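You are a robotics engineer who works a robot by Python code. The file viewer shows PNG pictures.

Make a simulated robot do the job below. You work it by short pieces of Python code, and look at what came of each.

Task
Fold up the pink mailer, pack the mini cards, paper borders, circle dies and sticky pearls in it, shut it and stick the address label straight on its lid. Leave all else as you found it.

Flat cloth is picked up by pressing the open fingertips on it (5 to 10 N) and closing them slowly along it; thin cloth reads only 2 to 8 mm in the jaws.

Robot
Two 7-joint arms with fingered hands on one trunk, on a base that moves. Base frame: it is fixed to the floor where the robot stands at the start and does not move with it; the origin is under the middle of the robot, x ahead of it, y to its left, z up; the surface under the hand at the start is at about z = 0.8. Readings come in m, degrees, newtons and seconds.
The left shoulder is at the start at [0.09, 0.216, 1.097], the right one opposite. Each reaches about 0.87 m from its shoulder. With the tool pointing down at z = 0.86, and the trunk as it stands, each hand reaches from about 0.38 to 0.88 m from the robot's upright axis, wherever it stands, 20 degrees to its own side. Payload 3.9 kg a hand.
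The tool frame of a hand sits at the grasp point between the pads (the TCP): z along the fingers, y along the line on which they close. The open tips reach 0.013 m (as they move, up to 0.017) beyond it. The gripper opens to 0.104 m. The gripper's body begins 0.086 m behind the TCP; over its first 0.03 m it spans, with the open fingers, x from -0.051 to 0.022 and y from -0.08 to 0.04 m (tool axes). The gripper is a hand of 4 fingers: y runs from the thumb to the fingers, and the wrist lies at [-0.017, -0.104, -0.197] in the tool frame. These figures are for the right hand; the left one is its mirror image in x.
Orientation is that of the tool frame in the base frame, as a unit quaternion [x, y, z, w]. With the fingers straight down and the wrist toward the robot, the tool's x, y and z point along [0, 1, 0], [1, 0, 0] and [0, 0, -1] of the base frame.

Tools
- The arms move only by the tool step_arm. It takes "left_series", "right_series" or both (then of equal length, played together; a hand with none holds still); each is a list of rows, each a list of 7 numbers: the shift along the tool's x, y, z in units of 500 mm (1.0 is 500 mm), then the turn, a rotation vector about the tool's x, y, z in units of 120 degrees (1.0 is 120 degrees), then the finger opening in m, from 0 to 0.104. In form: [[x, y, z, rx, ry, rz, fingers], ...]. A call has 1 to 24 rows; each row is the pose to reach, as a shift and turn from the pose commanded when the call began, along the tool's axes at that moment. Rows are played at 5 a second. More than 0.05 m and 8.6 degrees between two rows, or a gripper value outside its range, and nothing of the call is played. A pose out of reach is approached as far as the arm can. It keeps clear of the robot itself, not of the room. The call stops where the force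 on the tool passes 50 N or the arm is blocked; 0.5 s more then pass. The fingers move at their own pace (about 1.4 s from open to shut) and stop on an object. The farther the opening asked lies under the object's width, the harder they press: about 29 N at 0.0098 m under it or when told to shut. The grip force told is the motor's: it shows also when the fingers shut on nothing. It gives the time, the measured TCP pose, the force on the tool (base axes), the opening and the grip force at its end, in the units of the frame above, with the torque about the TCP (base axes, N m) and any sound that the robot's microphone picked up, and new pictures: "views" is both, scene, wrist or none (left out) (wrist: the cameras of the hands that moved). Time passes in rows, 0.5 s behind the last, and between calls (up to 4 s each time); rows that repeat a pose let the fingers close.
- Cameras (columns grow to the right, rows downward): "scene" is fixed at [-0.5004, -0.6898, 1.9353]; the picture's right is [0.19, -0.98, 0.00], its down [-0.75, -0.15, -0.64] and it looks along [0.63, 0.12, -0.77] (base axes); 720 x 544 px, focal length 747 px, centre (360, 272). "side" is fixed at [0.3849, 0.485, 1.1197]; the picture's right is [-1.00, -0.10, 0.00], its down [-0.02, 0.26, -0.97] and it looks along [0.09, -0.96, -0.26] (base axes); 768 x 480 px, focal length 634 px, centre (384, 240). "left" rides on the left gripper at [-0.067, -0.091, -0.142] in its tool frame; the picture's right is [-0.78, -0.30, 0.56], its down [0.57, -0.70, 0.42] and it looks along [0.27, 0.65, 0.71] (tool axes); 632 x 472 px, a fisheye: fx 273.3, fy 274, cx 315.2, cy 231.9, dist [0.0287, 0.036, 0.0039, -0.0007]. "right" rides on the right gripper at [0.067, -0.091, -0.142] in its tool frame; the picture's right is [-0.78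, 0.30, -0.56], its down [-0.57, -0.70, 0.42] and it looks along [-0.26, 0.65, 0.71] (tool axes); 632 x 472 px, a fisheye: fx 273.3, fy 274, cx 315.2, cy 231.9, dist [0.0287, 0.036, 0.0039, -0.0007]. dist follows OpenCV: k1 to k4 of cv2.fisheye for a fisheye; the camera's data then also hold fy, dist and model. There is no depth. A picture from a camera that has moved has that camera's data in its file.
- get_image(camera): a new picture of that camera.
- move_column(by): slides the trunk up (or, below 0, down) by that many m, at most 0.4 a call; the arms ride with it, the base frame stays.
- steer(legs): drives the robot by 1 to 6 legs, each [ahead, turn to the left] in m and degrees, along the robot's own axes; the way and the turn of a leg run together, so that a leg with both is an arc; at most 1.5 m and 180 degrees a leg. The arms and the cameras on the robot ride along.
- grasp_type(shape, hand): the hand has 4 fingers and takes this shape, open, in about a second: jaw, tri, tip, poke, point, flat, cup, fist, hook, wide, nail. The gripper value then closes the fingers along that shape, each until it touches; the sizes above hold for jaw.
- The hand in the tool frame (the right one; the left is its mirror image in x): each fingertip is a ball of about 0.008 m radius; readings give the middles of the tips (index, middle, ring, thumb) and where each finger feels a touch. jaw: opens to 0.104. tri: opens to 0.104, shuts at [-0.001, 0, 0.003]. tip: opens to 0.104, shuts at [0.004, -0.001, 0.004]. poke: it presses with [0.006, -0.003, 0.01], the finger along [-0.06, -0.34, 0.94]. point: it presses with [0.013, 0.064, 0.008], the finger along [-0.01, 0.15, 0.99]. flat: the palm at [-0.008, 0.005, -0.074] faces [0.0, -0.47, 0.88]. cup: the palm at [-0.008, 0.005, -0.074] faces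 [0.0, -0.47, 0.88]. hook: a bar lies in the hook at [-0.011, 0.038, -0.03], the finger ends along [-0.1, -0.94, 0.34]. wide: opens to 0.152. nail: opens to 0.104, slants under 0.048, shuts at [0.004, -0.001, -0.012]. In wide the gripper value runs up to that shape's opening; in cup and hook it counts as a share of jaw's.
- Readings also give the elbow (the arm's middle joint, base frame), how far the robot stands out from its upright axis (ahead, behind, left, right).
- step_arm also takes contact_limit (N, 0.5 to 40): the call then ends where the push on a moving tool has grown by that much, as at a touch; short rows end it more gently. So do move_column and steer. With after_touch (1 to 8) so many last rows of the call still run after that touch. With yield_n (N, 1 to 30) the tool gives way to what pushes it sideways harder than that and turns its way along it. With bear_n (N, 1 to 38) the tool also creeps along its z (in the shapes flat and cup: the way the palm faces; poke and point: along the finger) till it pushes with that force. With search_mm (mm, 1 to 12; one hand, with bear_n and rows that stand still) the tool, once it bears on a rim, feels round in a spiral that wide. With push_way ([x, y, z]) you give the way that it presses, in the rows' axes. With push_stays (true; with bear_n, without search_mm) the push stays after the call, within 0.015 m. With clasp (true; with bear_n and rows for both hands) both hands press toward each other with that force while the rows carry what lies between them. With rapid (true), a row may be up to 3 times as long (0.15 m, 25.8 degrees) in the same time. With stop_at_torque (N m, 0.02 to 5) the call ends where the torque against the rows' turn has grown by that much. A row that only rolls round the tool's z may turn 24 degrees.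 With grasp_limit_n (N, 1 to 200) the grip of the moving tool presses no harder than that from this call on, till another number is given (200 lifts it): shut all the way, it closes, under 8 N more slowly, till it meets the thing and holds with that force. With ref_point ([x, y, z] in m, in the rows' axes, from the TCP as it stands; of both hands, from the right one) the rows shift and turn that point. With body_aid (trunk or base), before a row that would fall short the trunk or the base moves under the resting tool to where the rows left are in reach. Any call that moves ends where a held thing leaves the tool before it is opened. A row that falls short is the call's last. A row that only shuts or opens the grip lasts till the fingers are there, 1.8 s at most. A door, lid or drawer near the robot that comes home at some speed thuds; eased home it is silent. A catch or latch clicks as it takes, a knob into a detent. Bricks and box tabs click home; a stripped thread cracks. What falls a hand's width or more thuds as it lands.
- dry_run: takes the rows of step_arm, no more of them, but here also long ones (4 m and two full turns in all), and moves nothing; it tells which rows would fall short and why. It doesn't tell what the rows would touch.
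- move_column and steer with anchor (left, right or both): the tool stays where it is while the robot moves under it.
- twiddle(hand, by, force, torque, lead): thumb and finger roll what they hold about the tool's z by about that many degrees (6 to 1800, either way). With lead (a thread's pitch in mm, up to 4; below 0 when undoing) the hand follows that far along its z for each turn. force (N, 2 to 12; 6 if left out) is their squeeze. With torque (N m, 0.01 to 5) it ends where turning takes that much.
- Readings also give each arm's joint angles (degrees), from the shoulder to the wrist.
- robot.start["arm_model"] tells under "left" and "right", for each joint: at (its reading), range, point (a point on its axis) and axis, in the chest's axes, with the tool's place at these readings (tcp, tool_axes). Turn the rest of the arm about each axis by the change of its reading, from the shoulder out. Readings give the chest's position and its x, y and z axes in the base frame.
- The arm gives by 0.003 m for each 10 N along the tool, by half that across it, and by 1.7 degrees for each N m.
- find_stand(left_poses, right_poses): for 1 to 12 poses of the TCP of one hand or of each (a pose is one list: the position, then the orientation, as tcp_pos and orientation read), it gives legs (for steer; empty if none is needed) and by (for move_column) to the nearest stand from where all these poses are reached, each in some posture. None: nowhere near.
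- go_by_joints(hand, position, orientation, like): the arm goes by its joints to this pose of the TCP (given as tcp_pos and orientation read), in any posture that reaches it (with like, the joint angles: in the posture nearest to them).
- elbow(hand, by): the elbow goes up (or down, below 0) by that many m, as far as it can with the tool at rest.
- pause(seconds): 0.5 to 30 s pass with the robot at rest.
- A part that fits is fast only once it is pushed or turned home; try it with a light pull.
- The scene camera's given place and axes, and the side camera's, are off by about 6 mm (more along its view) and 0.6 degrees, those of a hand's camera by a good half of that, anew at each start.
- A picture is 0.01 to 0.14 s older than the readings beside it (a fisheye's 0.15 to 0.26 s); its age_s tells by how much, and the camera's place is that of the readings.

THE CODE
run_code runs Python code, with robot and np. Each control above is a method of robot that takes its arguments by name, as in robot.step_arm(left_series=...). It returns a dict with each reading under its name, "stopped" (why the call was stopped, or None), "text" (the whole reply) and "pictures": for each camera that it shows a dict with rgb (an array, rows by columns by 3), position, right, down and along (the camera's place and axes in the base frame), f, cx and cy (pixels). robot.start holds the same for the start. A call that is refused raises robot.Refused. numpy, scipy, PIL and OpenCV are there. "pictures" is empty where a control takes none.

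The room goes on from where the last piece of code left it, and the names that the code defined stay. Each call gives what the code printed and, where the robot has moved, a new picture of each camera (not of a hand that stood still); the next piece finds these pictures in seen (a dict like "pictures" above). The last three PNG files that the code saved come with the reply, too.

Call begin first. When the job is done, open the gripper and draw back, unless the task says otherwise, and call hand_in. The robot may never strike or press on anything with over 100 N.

Request:
begin()

```text
The code runs in /workdir/runs/start0.
clock: 0.0
left_tcp_pos: [0.6139, -0.0826, 1.0575]
left_orientation: [0.707, 0.708, 0.0, 0.0]
left_contact_force: [1.2, -0.9, -0.5]
left_wrist_torque: [0.0, 0.02, -0.01]
left_opening: 0.1039
left_grip_force: 0.0
left_shape: jaw
left_fingertips: [[-0.0123, 0.0585, 0.0026], [0.0105, 0.0598, 0.0038], [0.0347, 0.0599, -0.0003], [-0.0003, -0.0604, 0.0012]]
left_joint angles: [104.5, 32.3, -67.2, 67.9, -108.0, 85.4, -122.6]
left_elbow: [0.3649, 0.2396, 1.1873]
right_tcp_pos: [0.3703, -0.479, 1.0309]
right_orientation: [0.707, 0.707, 0.001, 0.0]
right_contact_force: [0.0, -0.6, -0.4]
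right_wrist_torque: [-0.01, -0.01, -0.01]
right_opening: 0.1034
right_grip_force: 0.1
right_shape: jaw
right_fingertips: [[0.012, 0.0588, 0.0029], [-0.01, 0.0602, 0.0047], [-0.0349, 0.0587, 0.0], [-0.0003, -0.0599, 0.0011]]
right_joint angles: [-22.2, 65.6, 61.0, 130.4, 85.3, -97.0, 14.9]
right_elbow: [0.0111, -0.4939, 0.9837]
trunk travel left (down, up): [-0.525, 0.415]
robot x, y, heading: [0.0013, 0.0043, 0.1]
stands out: [0.692, 0.235, 0.307, 0.558]
chest position: [0.0008, 0.0003, 1.0729]
chest axes: [[1.0, 0.0, -0.0002], [0.0, 1.0, 0.0002], [0.0002, -0.0002, 1.0]]
at 0 s; pictures: scene, right, left, side
```

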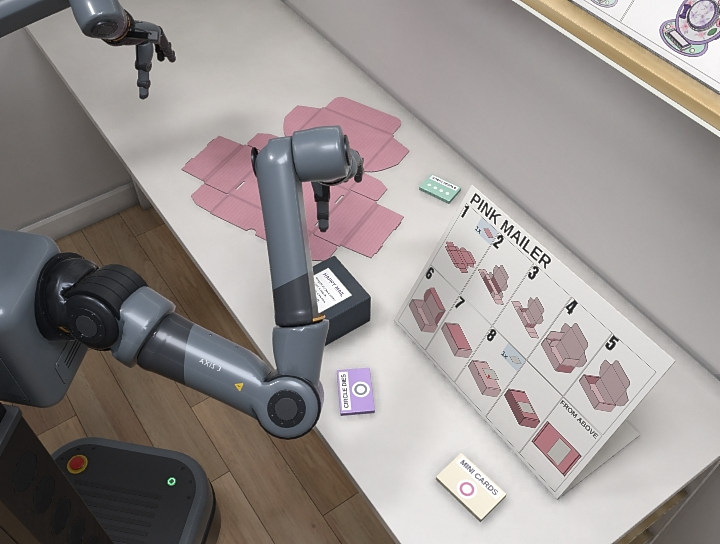

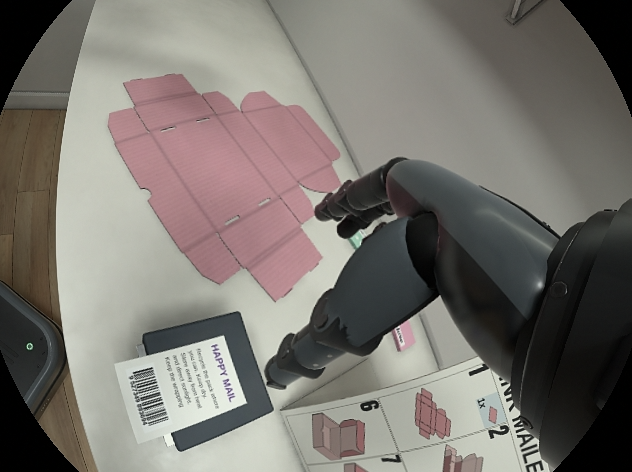

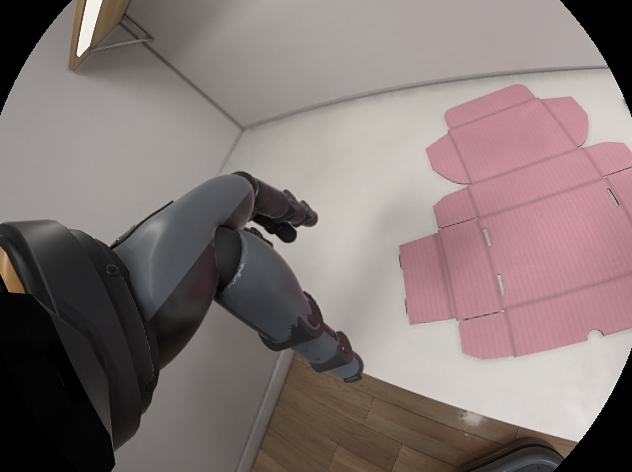

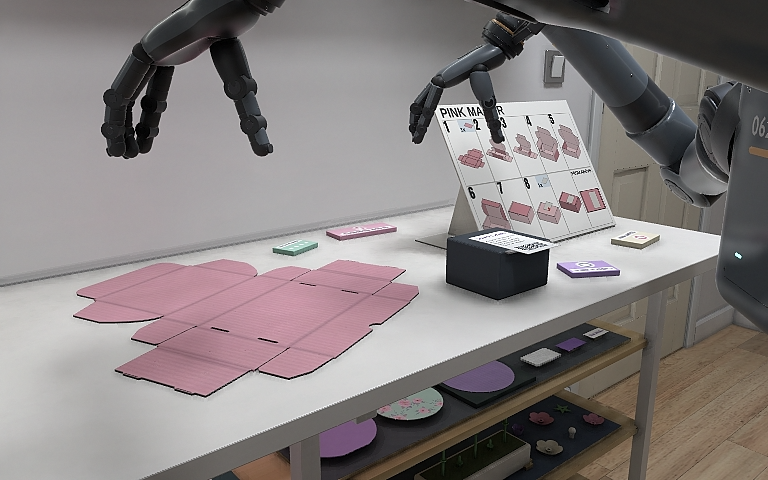

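```python
import numpy as np, cv2, json, time
from PIL import Image
print(robot.start.keys())
for k,v in robot.start['pictures'].items():
    print(k,{a:(b if a!='rgb' else b.shape) for a,b in v.items()})
print(robot.start['arm_model'])
def crop(img,x0,y0,x1,y1,s,name):
    a=Image.fromarray(np.asarray(img)[y0:y1,x0:x1].astype(np.uint8)).resize((int((x1-x0)*s),int((y1-y0)*s)),Image.BICUBIC)
    a.save(name)
P=robot.start['pictures']
crop(P['scene']['rgb'],380,170,690,510,3.5,'a.png')
crop(P['side']['rgb'],400,90,680,310,4,'b.png')
```

```text
dict_keys(['stopped', 'text', 'clock', 'left_tcp_pos', 'left_orientation', 'left_contact_force', 'left_wrist_torque', 'left_opening', 'left_grip_force', 'left_shape', 'left_fingertips', 'left_joint angles', 'left_elbow', 'right_tcp_pos', 'right_orientation', 'right_contact_force', 'right_wrist_torque', 'right_opening', 'right_grip_force', 'right_shape', 'right_fingertips', 'right_joint angles', 'right_elbow', 'trunk travel left (down, up)', 'robot x, y, heading', 'stands out', 'chest position', 'chest axes', 'pictures', 'arm_model'])
scene {'position': array([-0.5004, -0.6898,  1.9353]), 'right': array([ 0.1932, -0.9812,  0.    ]), 'down': array([-0.753 , -0.1483, -0.6411]), 'along': array([ 0.6291,  0.1239, -0.7674]), 'f': 747.3, 'cx': 360.0, 'cy': 272.0, 'age_s': 0.019, 'rgb': (544, 720, 3)}
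right {'position': array([ 0.2816, -0.4126,  1.1726]), 'right': array([ 0.2967, -0.7762,  0.5563]), 'down': array([-0.7011, -0.5725, -0.425 ]), 'along': array([ 0.6484, -0.2639, -0.714 ]), 'f': 273.3, 'cx': 315.2, 'cy': 231.9, 'fy': 274.0, 'dist': array([ 0.0287,  0.036 ,  0.0039, -0.0007]), 'model': 'fisheye', 'age_s': 0.244, 'rgb': (472, 632, 3)}
left {'position': array([ 0.5239, -0.15  ,  1.2006]), 'right': array([-0.2954, -0.7755, -0.5579]), 'down': array([-0.7015,  0.5726, -0.4243]), 'along': array([ 0.6485,  0.2661, -0.7131]), 'f': 273.3, 'cx': 315.2, 'cy': 231.9, 'fy': 274.0, 'dist': array([ 0.0287,  0.036 ,  0.0039, -0.0007]), 'model': 'fisheye', 'age_s': 0.164, 'rgb': (472, 632, 3)}
side {'position': array([0.3849, 0.485 , 1.1197]), 'right': array([-0.9953, -0.0963,  0.    ]), 'down': array([-0.0247,  0.2554, -0.9665]), 'along': array([ 0.0931, -0.962 , -0.2566]), 'f': 634.0, 'cx': 384.0, 'cy': 240.0, 'age_s': 0.035, 'rgb': (480, 768, 3)}
{'left': {'at': [104.5, 32.3, -67.16, 67.87, -108.05, 85.35, -122.58], 'range': [[-66.0, 170.0], [-23.0, 147.0], [-147.0, 147.0], [2.0, 144.0], [-164.0, 164.0], [-115.0, 115.0], [-172.0, 172.0]], 'point': [[0.0698, 0.1537, 0.0001], [0.0897, 0.2156, 0.0246], [0.1708, 0.2311, 0.0513], [0.364, 0.2378, 0.1183], [0.4404, 0.1621, 0.1532], [0.5096, -0.0656, 0.1819], [0.5427, -0.0656, 0.138]], 'axis': [[0.0, -0.9554, -0.2954], [-0.2505, -0.2859, 0.9249], [-0.9346, -0.1776, -0.3081], [0.3289, -0.102, -0.9389], [-0.4775, 0.8398, -0.2585], [0.6728, 0.5387, 0.5072], [-0.6019, 0.0, 0.7985]], 'slides': [False, False, False, False, False, False, False], 'tcp': [0.6141, -0.0825, -0.0146], 'tool_axes': [[-0.0001, 1.0, -0.0001], [1.0, 0.0001, 0.0002], [0.0002, -0.0001, -1.0]]}, 'right': {'at': [-22.23, 65.64, 60.97, 130.44, 85.3, -96.98, 14.87],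 'range': [[-66.0, 170.0], [-23.0, 147.0], [-147.0, 147.0], [2.0, 144.0], [-164.0, 164.0], [-115.0, 115.0], [-172.0, 172.0]], 'point': [[0.0698, -0.1534, 0.0001], [0.0621, -0.2224, 0.0016], [0.0403, -0.3002, -0.0301], [0.0103, -0.4944, -0.0869], [0.0936, -0.4953, -0.0105], [0.2668, -0.4957, 0.1553], [0.2999, -0.4957, 0.1114]], 'axis': [[0.0, -0.9553, 0.2957], [-0.9257, 0.1119, 0.3612], [-0.2509, -0.8965, -0.3653], [-0.6722, -0.1102, 0.7321], [0.6929, 0.2548, 0.6745], [0.2049, -0.9665, 0.1546], [0.602, -0.0001, -0.7985]], 'slides': [False, False, False, False, False, False, False], 'tcp': [0.3713, -0.4789, -0.0412], 'tool_axes': [[0.0, 1.0, -0.0001], [1.0, 0.0, 0.0002], [0.0002, -0.0001, -1.0]]}}
at 0 s; pictures: a.png, b.png
```

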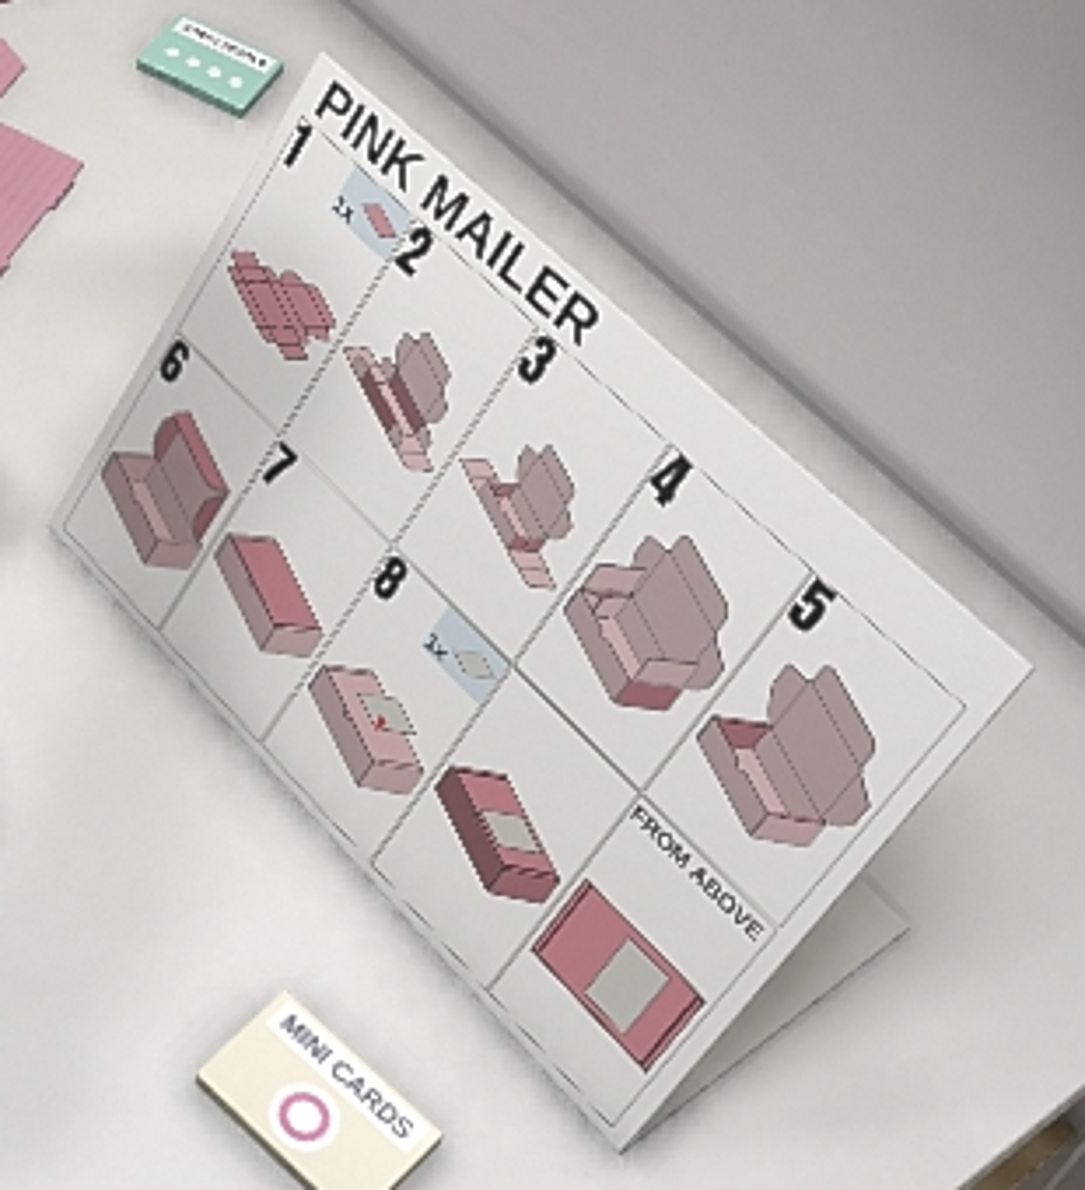

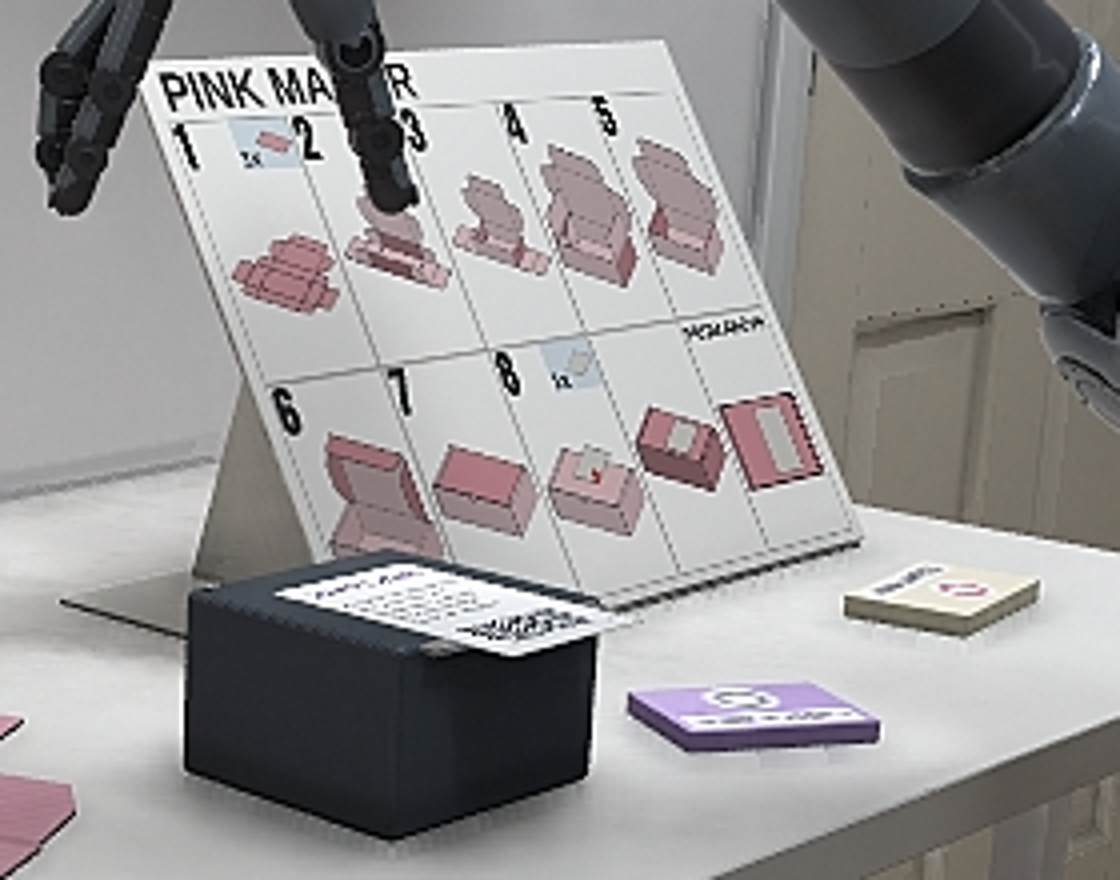

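```python
from scipy.spatial.transform import Rotation as Rot, Slerp
def proj(c,X):
    X=np.asarray(X,float); d=X-c['position']
    x=d@c['right']; y=d@c['down']; z=d@c['along']
    if c.get('model')=='fisheye':
        r=np.hypot(x,y)+1e-12; th=np.arctan2(r,z); k=c['dist']
        td=th*(1+k[0]*th**2+k[1]*th**4+k[2]*th**6+k[3]*th**8)
        return np.stack([c['cx']+c['f']*td*x/r, c['cy']+c['fy']*td*y/r],-1)
    z=np.where(z>1e-3,z,1e-3)
    return np.stack([c['cx']+c['f']*x/z, c['cy']+c['f']*y/z],-1)
def ray(c,u,v):
    if c.get('model')=='fisheye':
        a=(u-c['cx'])/c['f']; b=(v-c['cy'])/c['fy']; td=np.hypot(a,b)+1e-12; k=c['dist']; th=td
        for _ in range(30):
            f=th*(1+k[0]*th**2+k[1]*th**4+k[2]*th**6+k[3]*th**8)-td
            th-=f/(1+3*k[0]*th**2+5*k[1]*th**4+7*k[2]*th**6+9*k[3]*th**8)
        d=np.sin(th)*(a/td*c['right']+b/td*c['down'])+np.cos(th)*c['along']
    else:
        d=(u-c['cx'])/c['f']*c['right']+(v-c['cy'])/c['f']*c['down']+c['along']
    return d/np.linalg.norm(d)
def hit(c,u,v,z=0.8):
    d=ray(c,u,v); return c['position']+d*(z-c['position'][2])/d[2]
def tri(obs):
    A=np.zeros((3,3));b=np.zeros(3)
    for c,u,v in obs:
        d=ray(c,u,v);M=np.eye(3)-np.outer(d,d);A+=M;b+=M@c['position']
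    X=np.linalg.solve(A,b)
    return X,[float(np.linalg.norm(np.cross(X-c['position'],ray(c,u,v)))) for c,u,v in obs]
def ortho(c,x0,x1,y0,y1,z=0.8,res=0.001,name=None,grid=0.05):
    # image: up=+x, right=-y
    xs=np.arange(x1,x0,-res); ys=np.arange(y1,y0,-res)
    X=np.stack([*np.meshgrid(xs,ys,indexing='ij'),np.full((len(xs),len(ys)),z)],-1)
    uv=proj(c,X).astype(np.float32)
    im=cv2.remap(np.asarray(c['rgb']).astype(np.uint8),uv[...,0],uv[...,1],cv2.INTER_CUBIC)
    im=np.ascontiguousarray(im)
    if grid:
        for gx in np.arange(np.ceil(x0/grid)*grid,x1,grid):
            r=int(round((x1-gx)/res)); cv2.putText(im,'%.2f'%gx,(2,r+4),0,0.4,(0,0,255),1)
            for gy in np.arange(np.ceil(y0/grid)*grid,y1,grid):
                q=int(round((y1-gy)/res)); cv2.drawMarker(im,(q,r),(0,0,255),cv2.MARKER_CROSS,7,1)
        for gy in np.arange(np.ceil(y0/grid)*grid,y1,grid):
            q=int(round((y1-gy)/res)); cv2.putText(im,'%.2f'%gy,(q-15,12),0,0.4,(0,0,255),1)
    if name: Image.fromarray(im).save(name)
    return im
ortho(P['scene'],0.2,1.0,-1.15,0.25,0.8,0.00125,'a.png',0.1)
ortho(P['right'],0.25,0.95,-0.65,0.1,0.8,0.0008,'b.png')
ortho(P['left'],0.25,0.95,-0.65,0.1,0.8,0.0008,'c.png');
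```

```text
at 0 s; pictures: a.png, b.png, c.png
```

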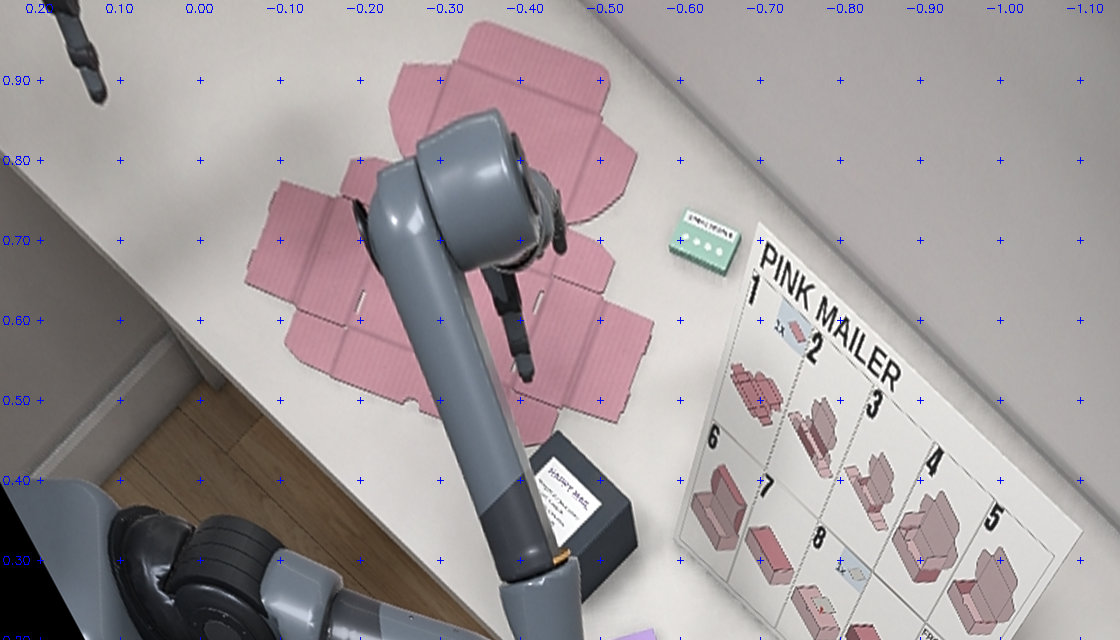

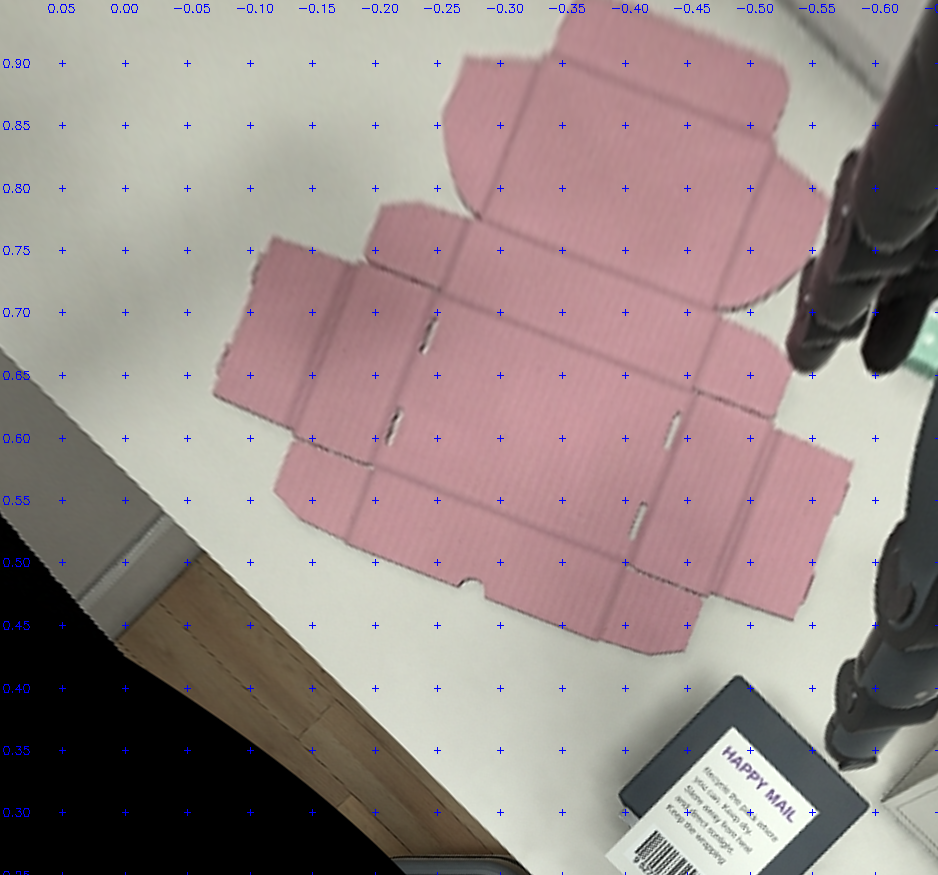

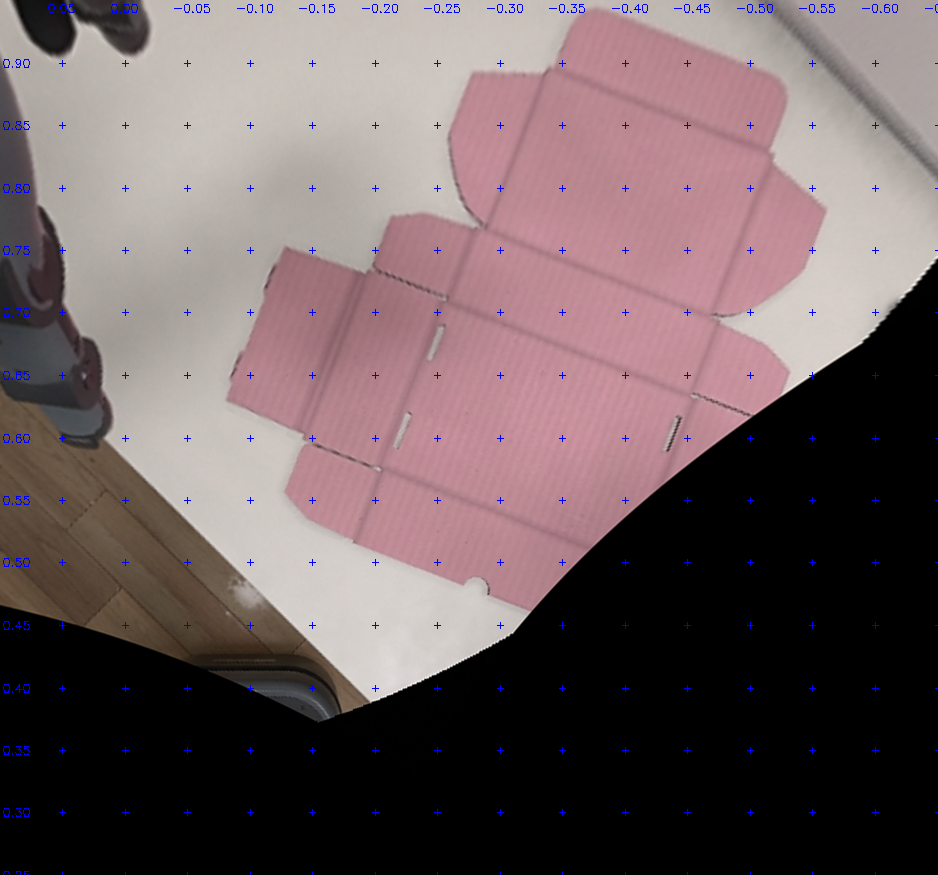

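```python
crop(P['side']['rgb'],60,240,260,410,6,'a.png')
crop(P['side']['rgb'],230,200,440,400,5,'b.png')
crop(P['right']['rgb'],90,50,360,320,4,'c.png')
```

```text
at 0 s; pictures: a.png, b.png, c.png
```

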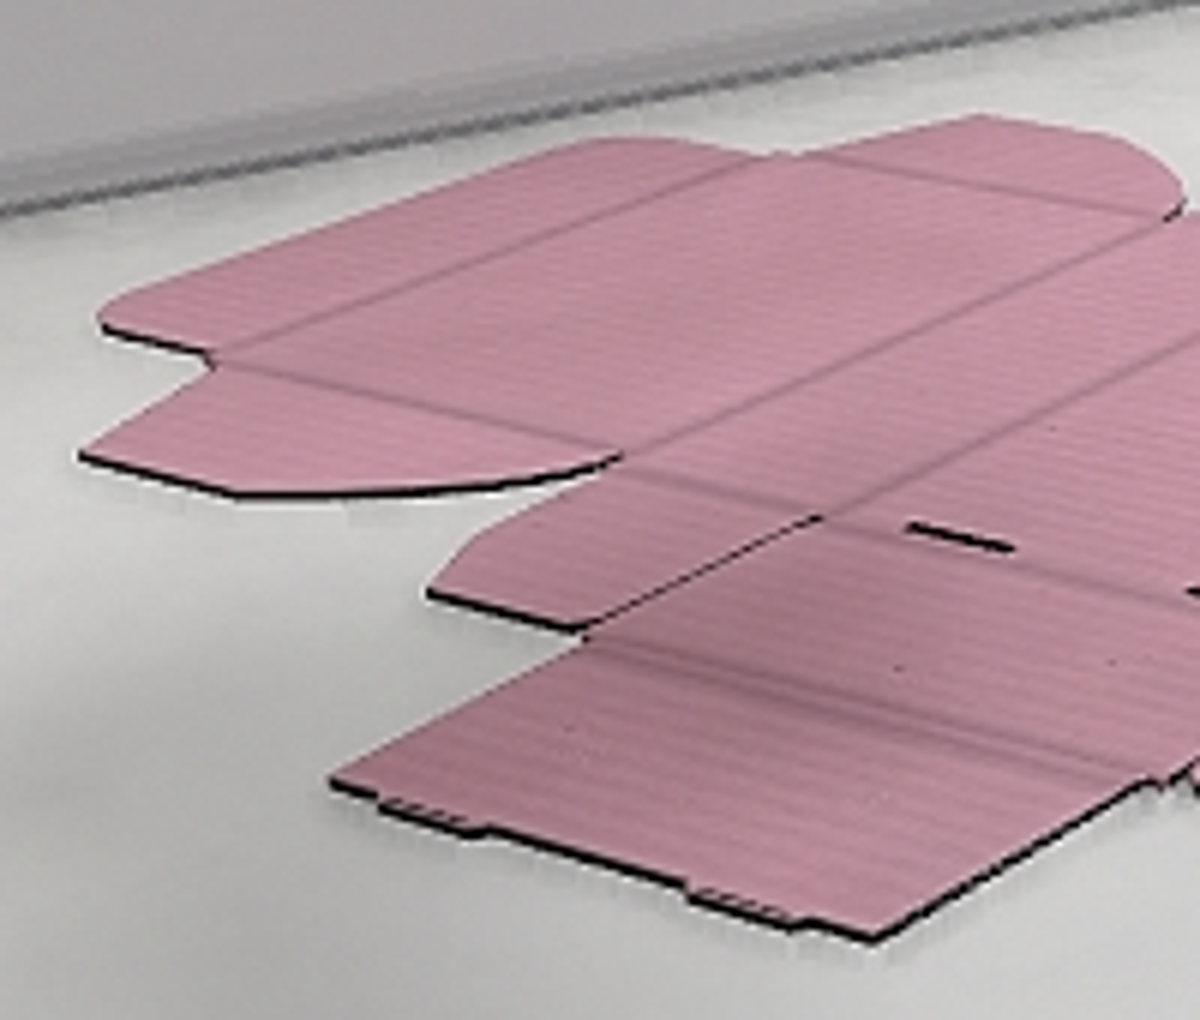

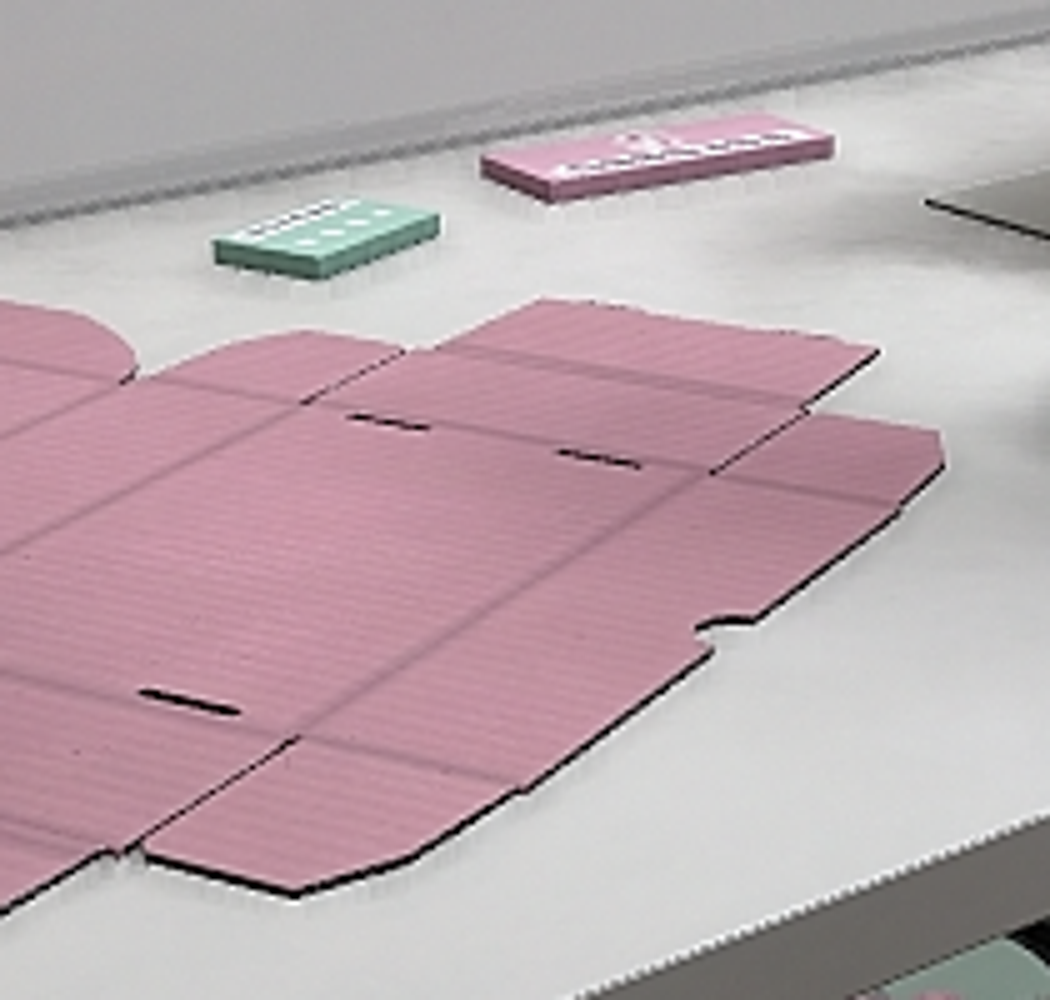

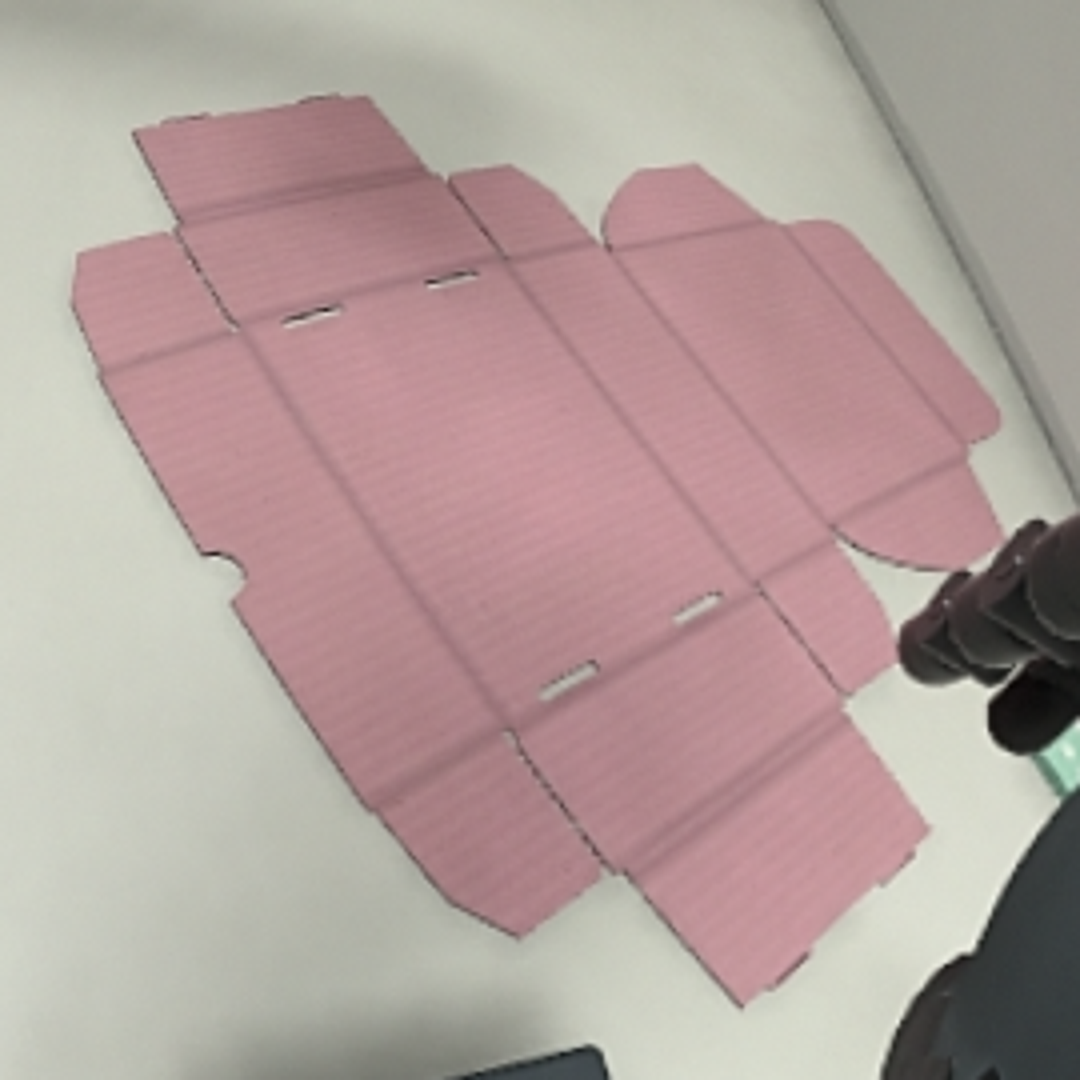

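```python
np.set_printoptions(precision=4,suppress=True,linewidth=150)
S,D=P['scene'],P['side']
print('sheet TL',tri([(S,472,185),(D,436,105)]))
print('sheet TR',tri([(S,675,360),(D,566,100)]))
print('sheet BR',tri([(S,557,499),(D,615,226)]))
print('sheet BL',hit(S,394,320))
print('blank corner',tri([(S,181,169),(D,205,396),(P['left'],411,325),(P['right'],123,82)]))
for u,v in [(25,30),(130,170),(400,540)]: print('edge',hit(S,u,v))
for u,v in [(290,0),(500,180),(720,350)]: print('wall',hit(S,u,v))
print('mini',hit(S,471,486,0.81),'dies',hit(S,357,391,0.81),'pearls',hit(S,440,189,0.81),'borders',hit(D,362,229,0.81))
print('shelf corner', ray(P['left'],72,68), ray(S,520,0),ray(S,720,135))

STATE=dict(robot.start)
CMD={}
def meas(h): return np.array(STATE[h+'_tcp_pos'],float),Rot.from_quat(STATE[h+'_orientation'])
GRIP={'left':0.104,'right':0.104}
def sync(h): CMD[h]=meas(h)
for h in ('left','right'): sync(h)
def upd(r):
    for k,v in r.items():
        if k!='pictures': STATE[k]=v
    return r
def brief(r=None,hands=('left','right')):
    for h in hands:
        print(h,'p',np.array(STATE[h+'_tcp_pos']),'F',STATE[h+'_contact_force'],'T',STATE[h+'_wrist_torque'],'open',STATE[h+'_opening'],'gf',STATE[h+'_grip_force'])
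    if r is not None and r.get('stopped'): print('STOPPED:',r['stopped'])
def relrow(base,p,R,g):
    p0,R0=base
    return [*(R0.inv().apply(np.asarray(p)-p0)/0.5),*(np.degrees((R0.inv()*R).as_rotvec())/120),float(g)]
print(robot.step_arm.__doc__)
```

```text
sheet TL (array([ 0.4126, -0.6968,  1.0702]), [0.012399958598403845, 0.01239995859840385])
sheet TR (array([ 0.1277, -1.0024,  1.0654]), [0.011219780358419947, 0.011219780358419529])
sheet BR (array([ 0.0224, -0.8981,  0.8001]), [0.00929384337686494, 0.009293843376865021])
sheet BL [ 0.3273 -0.5919  0.8   ]
blank corner (array([ 0.6259, -0.0751,  0.8095]), [0.013255481566248742, 0.008493399841824217, 0.008437501560045161, 0.0033206883265569946])
edge [1.0944 0.5509 0.8   ]
edge [0.6224 0.0552 0.8   ]
edge [-0.0799 -0.6691  0.8   ]
wall [ 1.3811 -0.1163  0.8   ]
wall [ 0.7495 -0.7585  0.8   ]
wall [ 0.3754 -1.1855  0.8   ]
mini [ 0.0228 -0.7659  0.81  ] dies [ 0.1576 -0.5549  0.81  ] pearls [ 0.6851 -0.6327  0.81  ] borders [ 0.5503 -0.7587  0.81  ]
shelf corner [0.8854 0.4164 0.2068] [ 0.8701 -0.0297 -0.492 ] [ 0.7646 -0.2858 -0.5776]
None
at 0 s; pictures: none, as the robot has not moved
```

```python
def Rzy(z,y):
    z=np.array(z,float);z/=np.linalg.norm(z);y=np.array(y,float);y=y-z*(y@z);y/=np.linalg.norm(y)
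    return Rot.from_matrix(np.stack([np.cross(y,z),y,z],1))
def Rdown(yaw): 
    a=np.radians(yaw); return Rzy([0,0,-1],[np.cos(a),np.sin(a),0])
LAST={}
def plan(left=None,right=None,step=0.03,astep=7):
    W={h:w for h,w in (('left',left),('right',right)) if w is not None}
    for h in W:
        if isinstance(W[h],tuple): W[h]=[W[h]]
    n=max(len(w) for w in W.values())
    cur={h:(CMD[h][0],CMD[h][1],GRIP[h]) for h in W}; out={h:[] for h in W}
    for i in range(n):
        tg={};k=1
        for h in W:
            w=W[h][i] if i<len(W[h]) else (None,None,None)
            w=tuple(w)+(None,)*(3-len(w))
            p=cur[h][0] if w[0] is None else np.array(w[0],float); R=cur[h][1] if w[1] is None else w[1]; g=cur[h][2] if w[2] is None else w[2]
            tg[h]=(p,R,g)
            k=max(k,int(np.ceil(np.linalg.norm(p-cur[h][0])/step-1e-6)),int(np.ceil(np.degrees((cur[h][1].inv()*R).magnitude())/astep-1e-6)))
        for h in W:
            p0,R0,g0=cur[h];p,R,g=tg[h];rv=(R0.inv()*R).as_rotvec()
            for j in range(1,k+1):
                t=j/k; out[h].append((p0+(p-p0)*t,R0*Rot.from_rotvec(rv*t),g0+(g-g0)*t))
        cur=tg
    return out
def play(out,quiet=False,**kw):
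    n=len(next(iter(out.values()))); r=None
    for s in range(0,n,24):
        a={h+'_series':[relrow(CMD[h],*w) for w in out[h][s:s+24]] for h in out}
        r=upd(robot.step_arm(**a,**kw)); LAST['r']=r
        bad=bool(r.get('stopped'))
        for h in out:
            w=out[h][s:s+24][-1]; GRIP[h]=w[2]
            pm,Rm=meas(h); e=np.linalg.norm(pm-w[0]); ea=np.degrees((Rm.inv()*w[1]).magnitude())
            if bad or 'bear_n' in kw or 'yield_n' in kw: sync(h)
            elif e>0.012 or ea>5:
                print('!! %s off by %.4f m %.1f deg'%(h,e,ea)); print(r['text'][-600:]); sync(h); bad=True
            else: CMD[h]=(w[0],w[1])
        if bad: break
    if not quiet: brief(r,list(out))
    return r
def go(left=None,right=None,step=0.03,astep=7,quiet=False,**kw):
    return play(plan(left,right,step,astep),quiet,**kw)
def dry(left=None,right=None):
    W={h:w for h,w in (('left',left),('right',right)) if w is not None}
    a={}
    for h in W:
        ws=[W[h]] if isinstance(W[h],tuple) else W[h]
        a[h+'_series']=[relrow(CMD[h],w[0],w[1],GRIP[h]) for w in ws]
    r=robot.dry_run(**a); return r
def pic(c): return robot.get_image(camera=c)['pictures'][c]
r=dry(left=([0.52,0.17,1.08],Rdown(0)),right=([0.25,-0.55,1.12],Rdown(-50)))
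print(r)
```

```text
{'stopped': None, 'text': 'every row is in reach\nleft fingertips at the last pose, as now bent (base frame): [[0.58, 0.158, 1.077], [0.581, 0.181, 1.076], [0.581, 0.205, 1.08], [0.461, 0.17, 1.079]]\nright fingertips at the last pose, as now bent (base frame): [[0.298, -0.587, 1.117], [0.281, -0.603, 1.116], [0.262, -0.618, 1.12], [0.213, -0.504, 1.119]]', 'every row is in reach': '', 'left fingertips at the last pose, as now bent (base frame)': [[0.58, 0.158, 1.077], [0.581, 0.181, 1.076], [0.581, 0.205, 1.08], [0.461, 0.17, 1.079]], 'right fingertips at the last pose, as now bent (base frame)': [[0.298, -0.587, 1.117], [0.281, -0.603, 1.116], [0.262, -0.618, 1.12], [0.213, -0.504, 1.119]], 'pictures': {}}
at 0 s; pictures: scene, side
```

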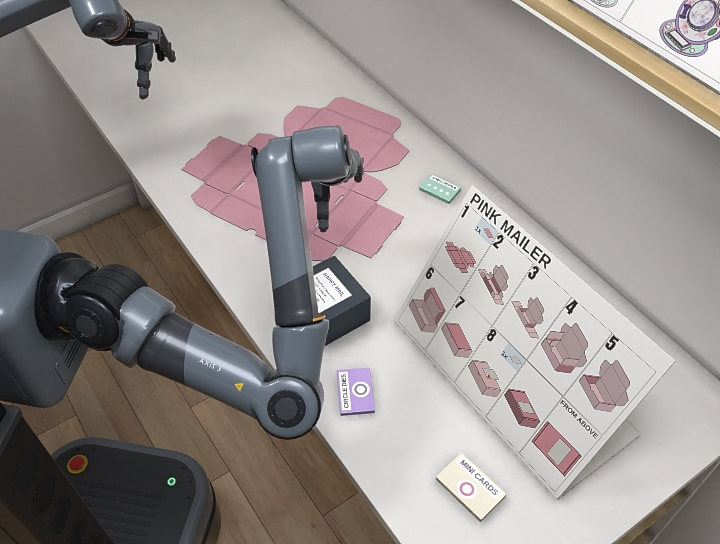

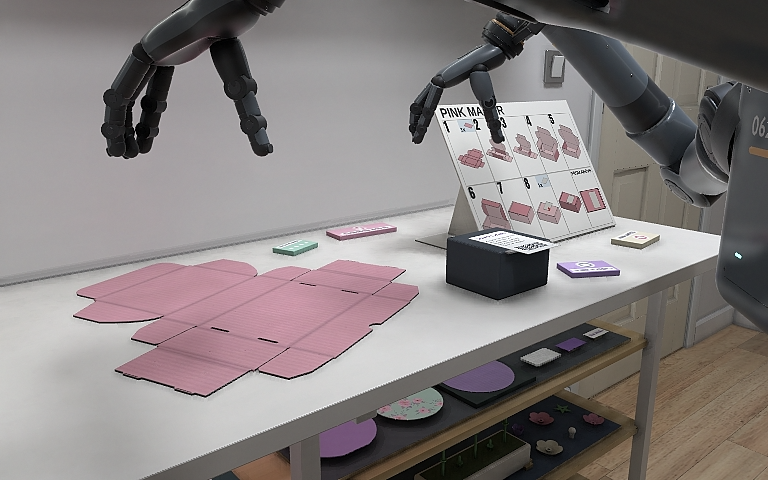

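```python
UH=np.array([0.716,-0.699,0]);UH/=np.linalg.norm(UH);VH=np.array([-UH[1],UH[0],0]);ZH=np.array([0,0,1.])
def T(u,v,z): return u*UH+v*VH+z*ZH
def Tinv(p): p=np.asarray(p); return np.array([p@UH,p@VH,p[2]])
a=np.radians(20)
Rs=Rzy(T(np.sin(a),0,-np.cos(a)),T(1,0,0))
print(dry(right=[(T(0.55,-0.3,1.05),Rs),(T(0.59,-0.50,1.02),Rs)])['text'])
r=go(left=[([0.56,0.1,1.06],Rdown(0)),([0.48,0.2,1.03],Rdown(0))],right=[(T(0.55,-0.3,1.05),Rs),(T(0.59,-0.50,1.02),Rs)])
print(r['text'])
```

```text
every row is in reach
right fingertips at the last pose, as now bent (base frame): [[0.123, -0.801, 1.038], [0.108, -0.818, 1.037], [0.089, -0.834, 1.041], [0.034, -0.731, 0.999]]
left p [0.4815 0.2004 1.0289] F [0.7, 0.8, -0.3] T [0.0, 0.02, 0.05] open 0.1039 gf 0.1
right p [ 0.075  -0.7679  1.0197] F [0.2, 0.0, -0.4] T [0.02, 0.03, 0.0] open 0.1038 gf 0.1
clock: 3.8
left_tcp_pos: [0.4815, 0.2004, 1.0289]
left_orientation: [0.707, 0.708, 0.0, 0.0]
left_contact_force: [0.7, 0.8, -0.3]
left_wrist_torque: [0.0, 0.02, 0.05]
left_opening: 0.1039
left_grip_force: 0.1
left_shape: jaw
left_fingertips: [[-0.0123, 0.0585, 0.0026], [0.0105, 0.0598, 0.0038], [0.0347, 0.0599, -0.0003], [-0.0003, -0.0604, 0.0012]]
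left_joint angles: [82.7, 97.2, -56.8, 121.2, -91.5, 75.1, -131.8]
left_elbow: [0.1656, 0.4838, 1.1787]
right_tcp_pos: [0.075, -0.7679, 1.0197]
right_orientation: [0.907, 0.384, 0.068, 0.158]
right_contact_force: [0.2, 0.0, -0.4]
right_wrist_torque: [0.02, 0.03, 0.0]
right_opening: 0.1038
right_grip_force: 0.1
right_shape: jaw
right_fingertips: [[0.012, 0.0588, 0.0029], [-0.01, 0.0602, 0.0047], [-0.0346, 0.0601, 0.0], [-0.0003, -0.0599, 0.0011]]
right_joint angles: [-27.0, 42.1, 98.6, 106.7, 61.0, -93.3, -14.3]
right_elbow: [-0.0579, -0.4297, 0.9049]
left joints allow a turn about the tool's z of: [30.0, -320.0]
right joints allow a turn about the tool's z of: [90.0, -100.0]
trunk travel left (down, up): [-0.525, 0.415]
robot x, y, heading: [0.0013, 0.0043, 0.1]
stands out: [0.559, 0.235, 0.558, 0.844]
chest position: [0.0012, 0.0005, 1.0728]
chest axes: [[1.0, 0.0, -0.0006], [0.0, 1.0, 0.0], [0.0006, 0.0, 1.0]]
at 4 s; pictures: scene, right, left, side
```

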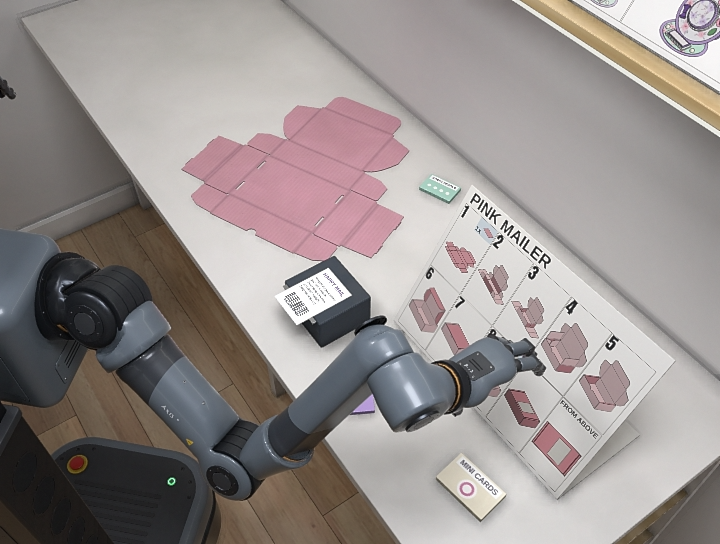

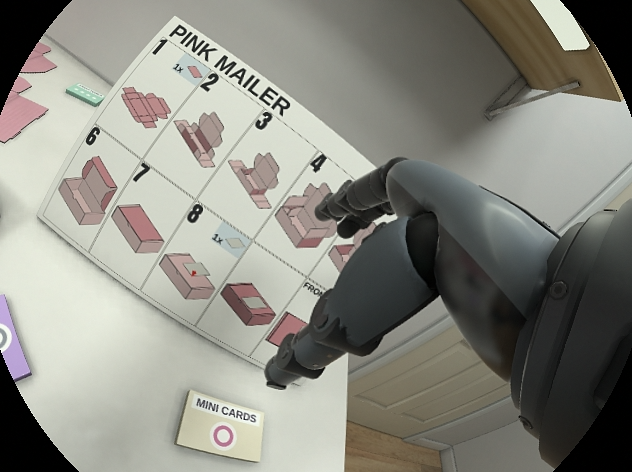

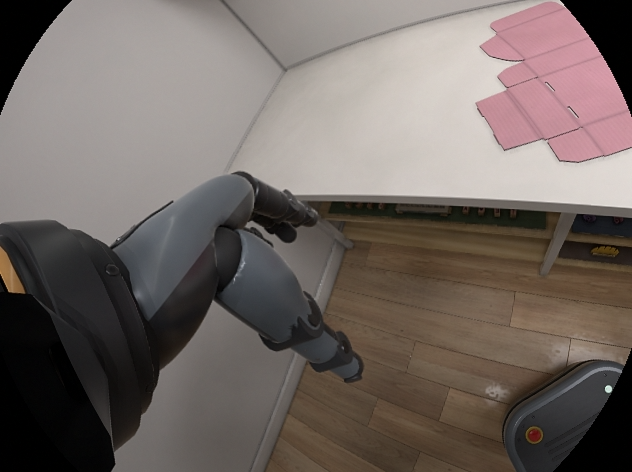

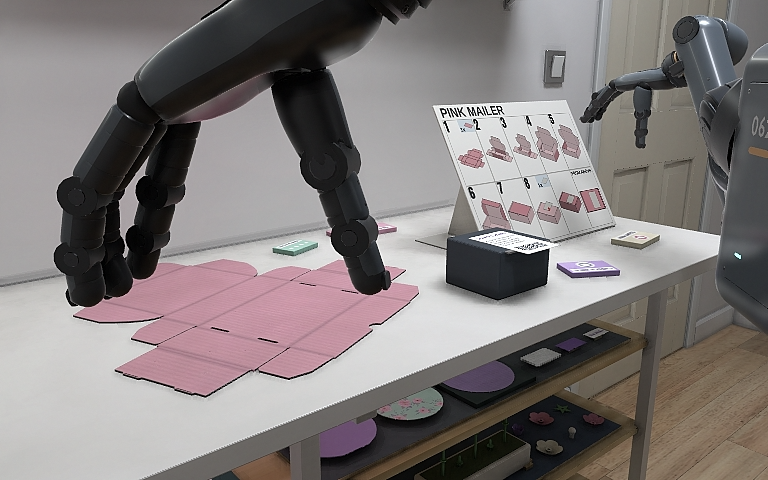

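```python
def planeview(c,O,ex,ey,w,h,res,name=None):
    a=np.arange(0,w,res);b=np.arange(0,h,res)
    X=O+a[None,:,None]*ex+b[:,None,None]*ey
    uv=proj(c,X).astype(np.float32)
    im=cv2.remap(np.asarray(c['rgb']).astype(np.uint8),uv[...,0],uv[...,1],cv2.INTER_CUBIC)
    if name: Image.fromarray(im).save(name)
    return im
SC0=seen['scene']; SD0=P['side']
TL=np.array([0.4126,-0.6968,1.0702]);TR=np.array([0.1277,-1.0024,1.0654]);BR=np.array([0.0224,-0.8981,0.8])
ex=(TR-TL)/np.linalg.norm(TR-TL);ey=(BR-TR);ey-=ex*(ey@ex);ey/=np.linalg.norm(ey)
planeview(seen['right'],TL-0.03*ex-0.01*ey,ex,ey,0.47,0.34,0.00035,'a.png')
r=go(right=[(T(0.59,-0.65,1.0),Rs)],views='wrist')
print(STATE['right_elbow'])
planeview(pic('right'),TL-0.03*ex-0.01*ey,ex,ey,0.47,0.34,0.00035,'b.png')
ims=[]
go(left=([0.45,0.24,1.08],Rdown(0)),quiet=True)
for sh,g in [('nail',0.104),('nail',0.045),('nail',0.02),('nail',0.0),('poke',None),('point',None)]:
    if STATE['left_shape']!=sh: upd(robot.grasp_type(shape=sh,hand='left')); GRIP['left']=0.104
    if g is not None: go(left=(None,None,g),quiet=True)
    print(sh,g,STATE['left_fingertips'],STATE['left_opening'])
    ims.append(pic('side')['rgb'][0:330,40:460])
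Image.fromarray(np.vstack([np.hstack(ims[:3]),np.hstack(ims[3:])])).save('c.png')
```

```text
right p [-0.0313 -0.8762  1.0012] F [0.6, -0.3, 0.2] T [-0.03, 0.02, -0.03] open 0.1038 gf 0.1
[-0.0744, -0.4679, 0.9967]
nail 0.104 [[-0.0122, 0.0582, 0.0037], [0.0115, -0.0032, -0.0449], [0.0296, -0.0071, -0.0526], [-0.0003, -0.0604, 0.0012]] 0.0982
nail 0.045 [[-0.01, 0.0285, -0.0112], [0.0107, -0.0028, -0.0465], [0.0294, -0.0077, -0.0541], [-0.001, -0.0323, -0.0133]] 0.0446
nail 0.02 [[-0.009, 0.014, -0.0123], [0.0111, -0.0034, -0.0457], [0.0294, -0.0077, -0.0541], [-0.0015, -0.0185, -0.0135]] 0.0188
nail 0.0 [[-0.0073, 0.0038, -0.0109], [0.0108, -0.0027, -0.0457], [0.0294, -0.0077, -0.0541], [0.0001, -0.0074, -0.0135]] 0.0
poke None [[-0.0057, -0.0056, 0.0018], [0.0114, -0.0021, -0.0438], [0.0296, -0.0071, -0.048], [-0.0183, 0.0034, -0.0338]] 0.0
point None [[-0.0129, 0.0663, -0.0008], [0.0104, -0.0072, -0.0538], [0.0303, -0.0109, -0.0563], [-0.02, 0.0327, -0.0289]] 0.0
at 15 s; pictures: scene, right, left, side, a.png, b.png, c.png
```

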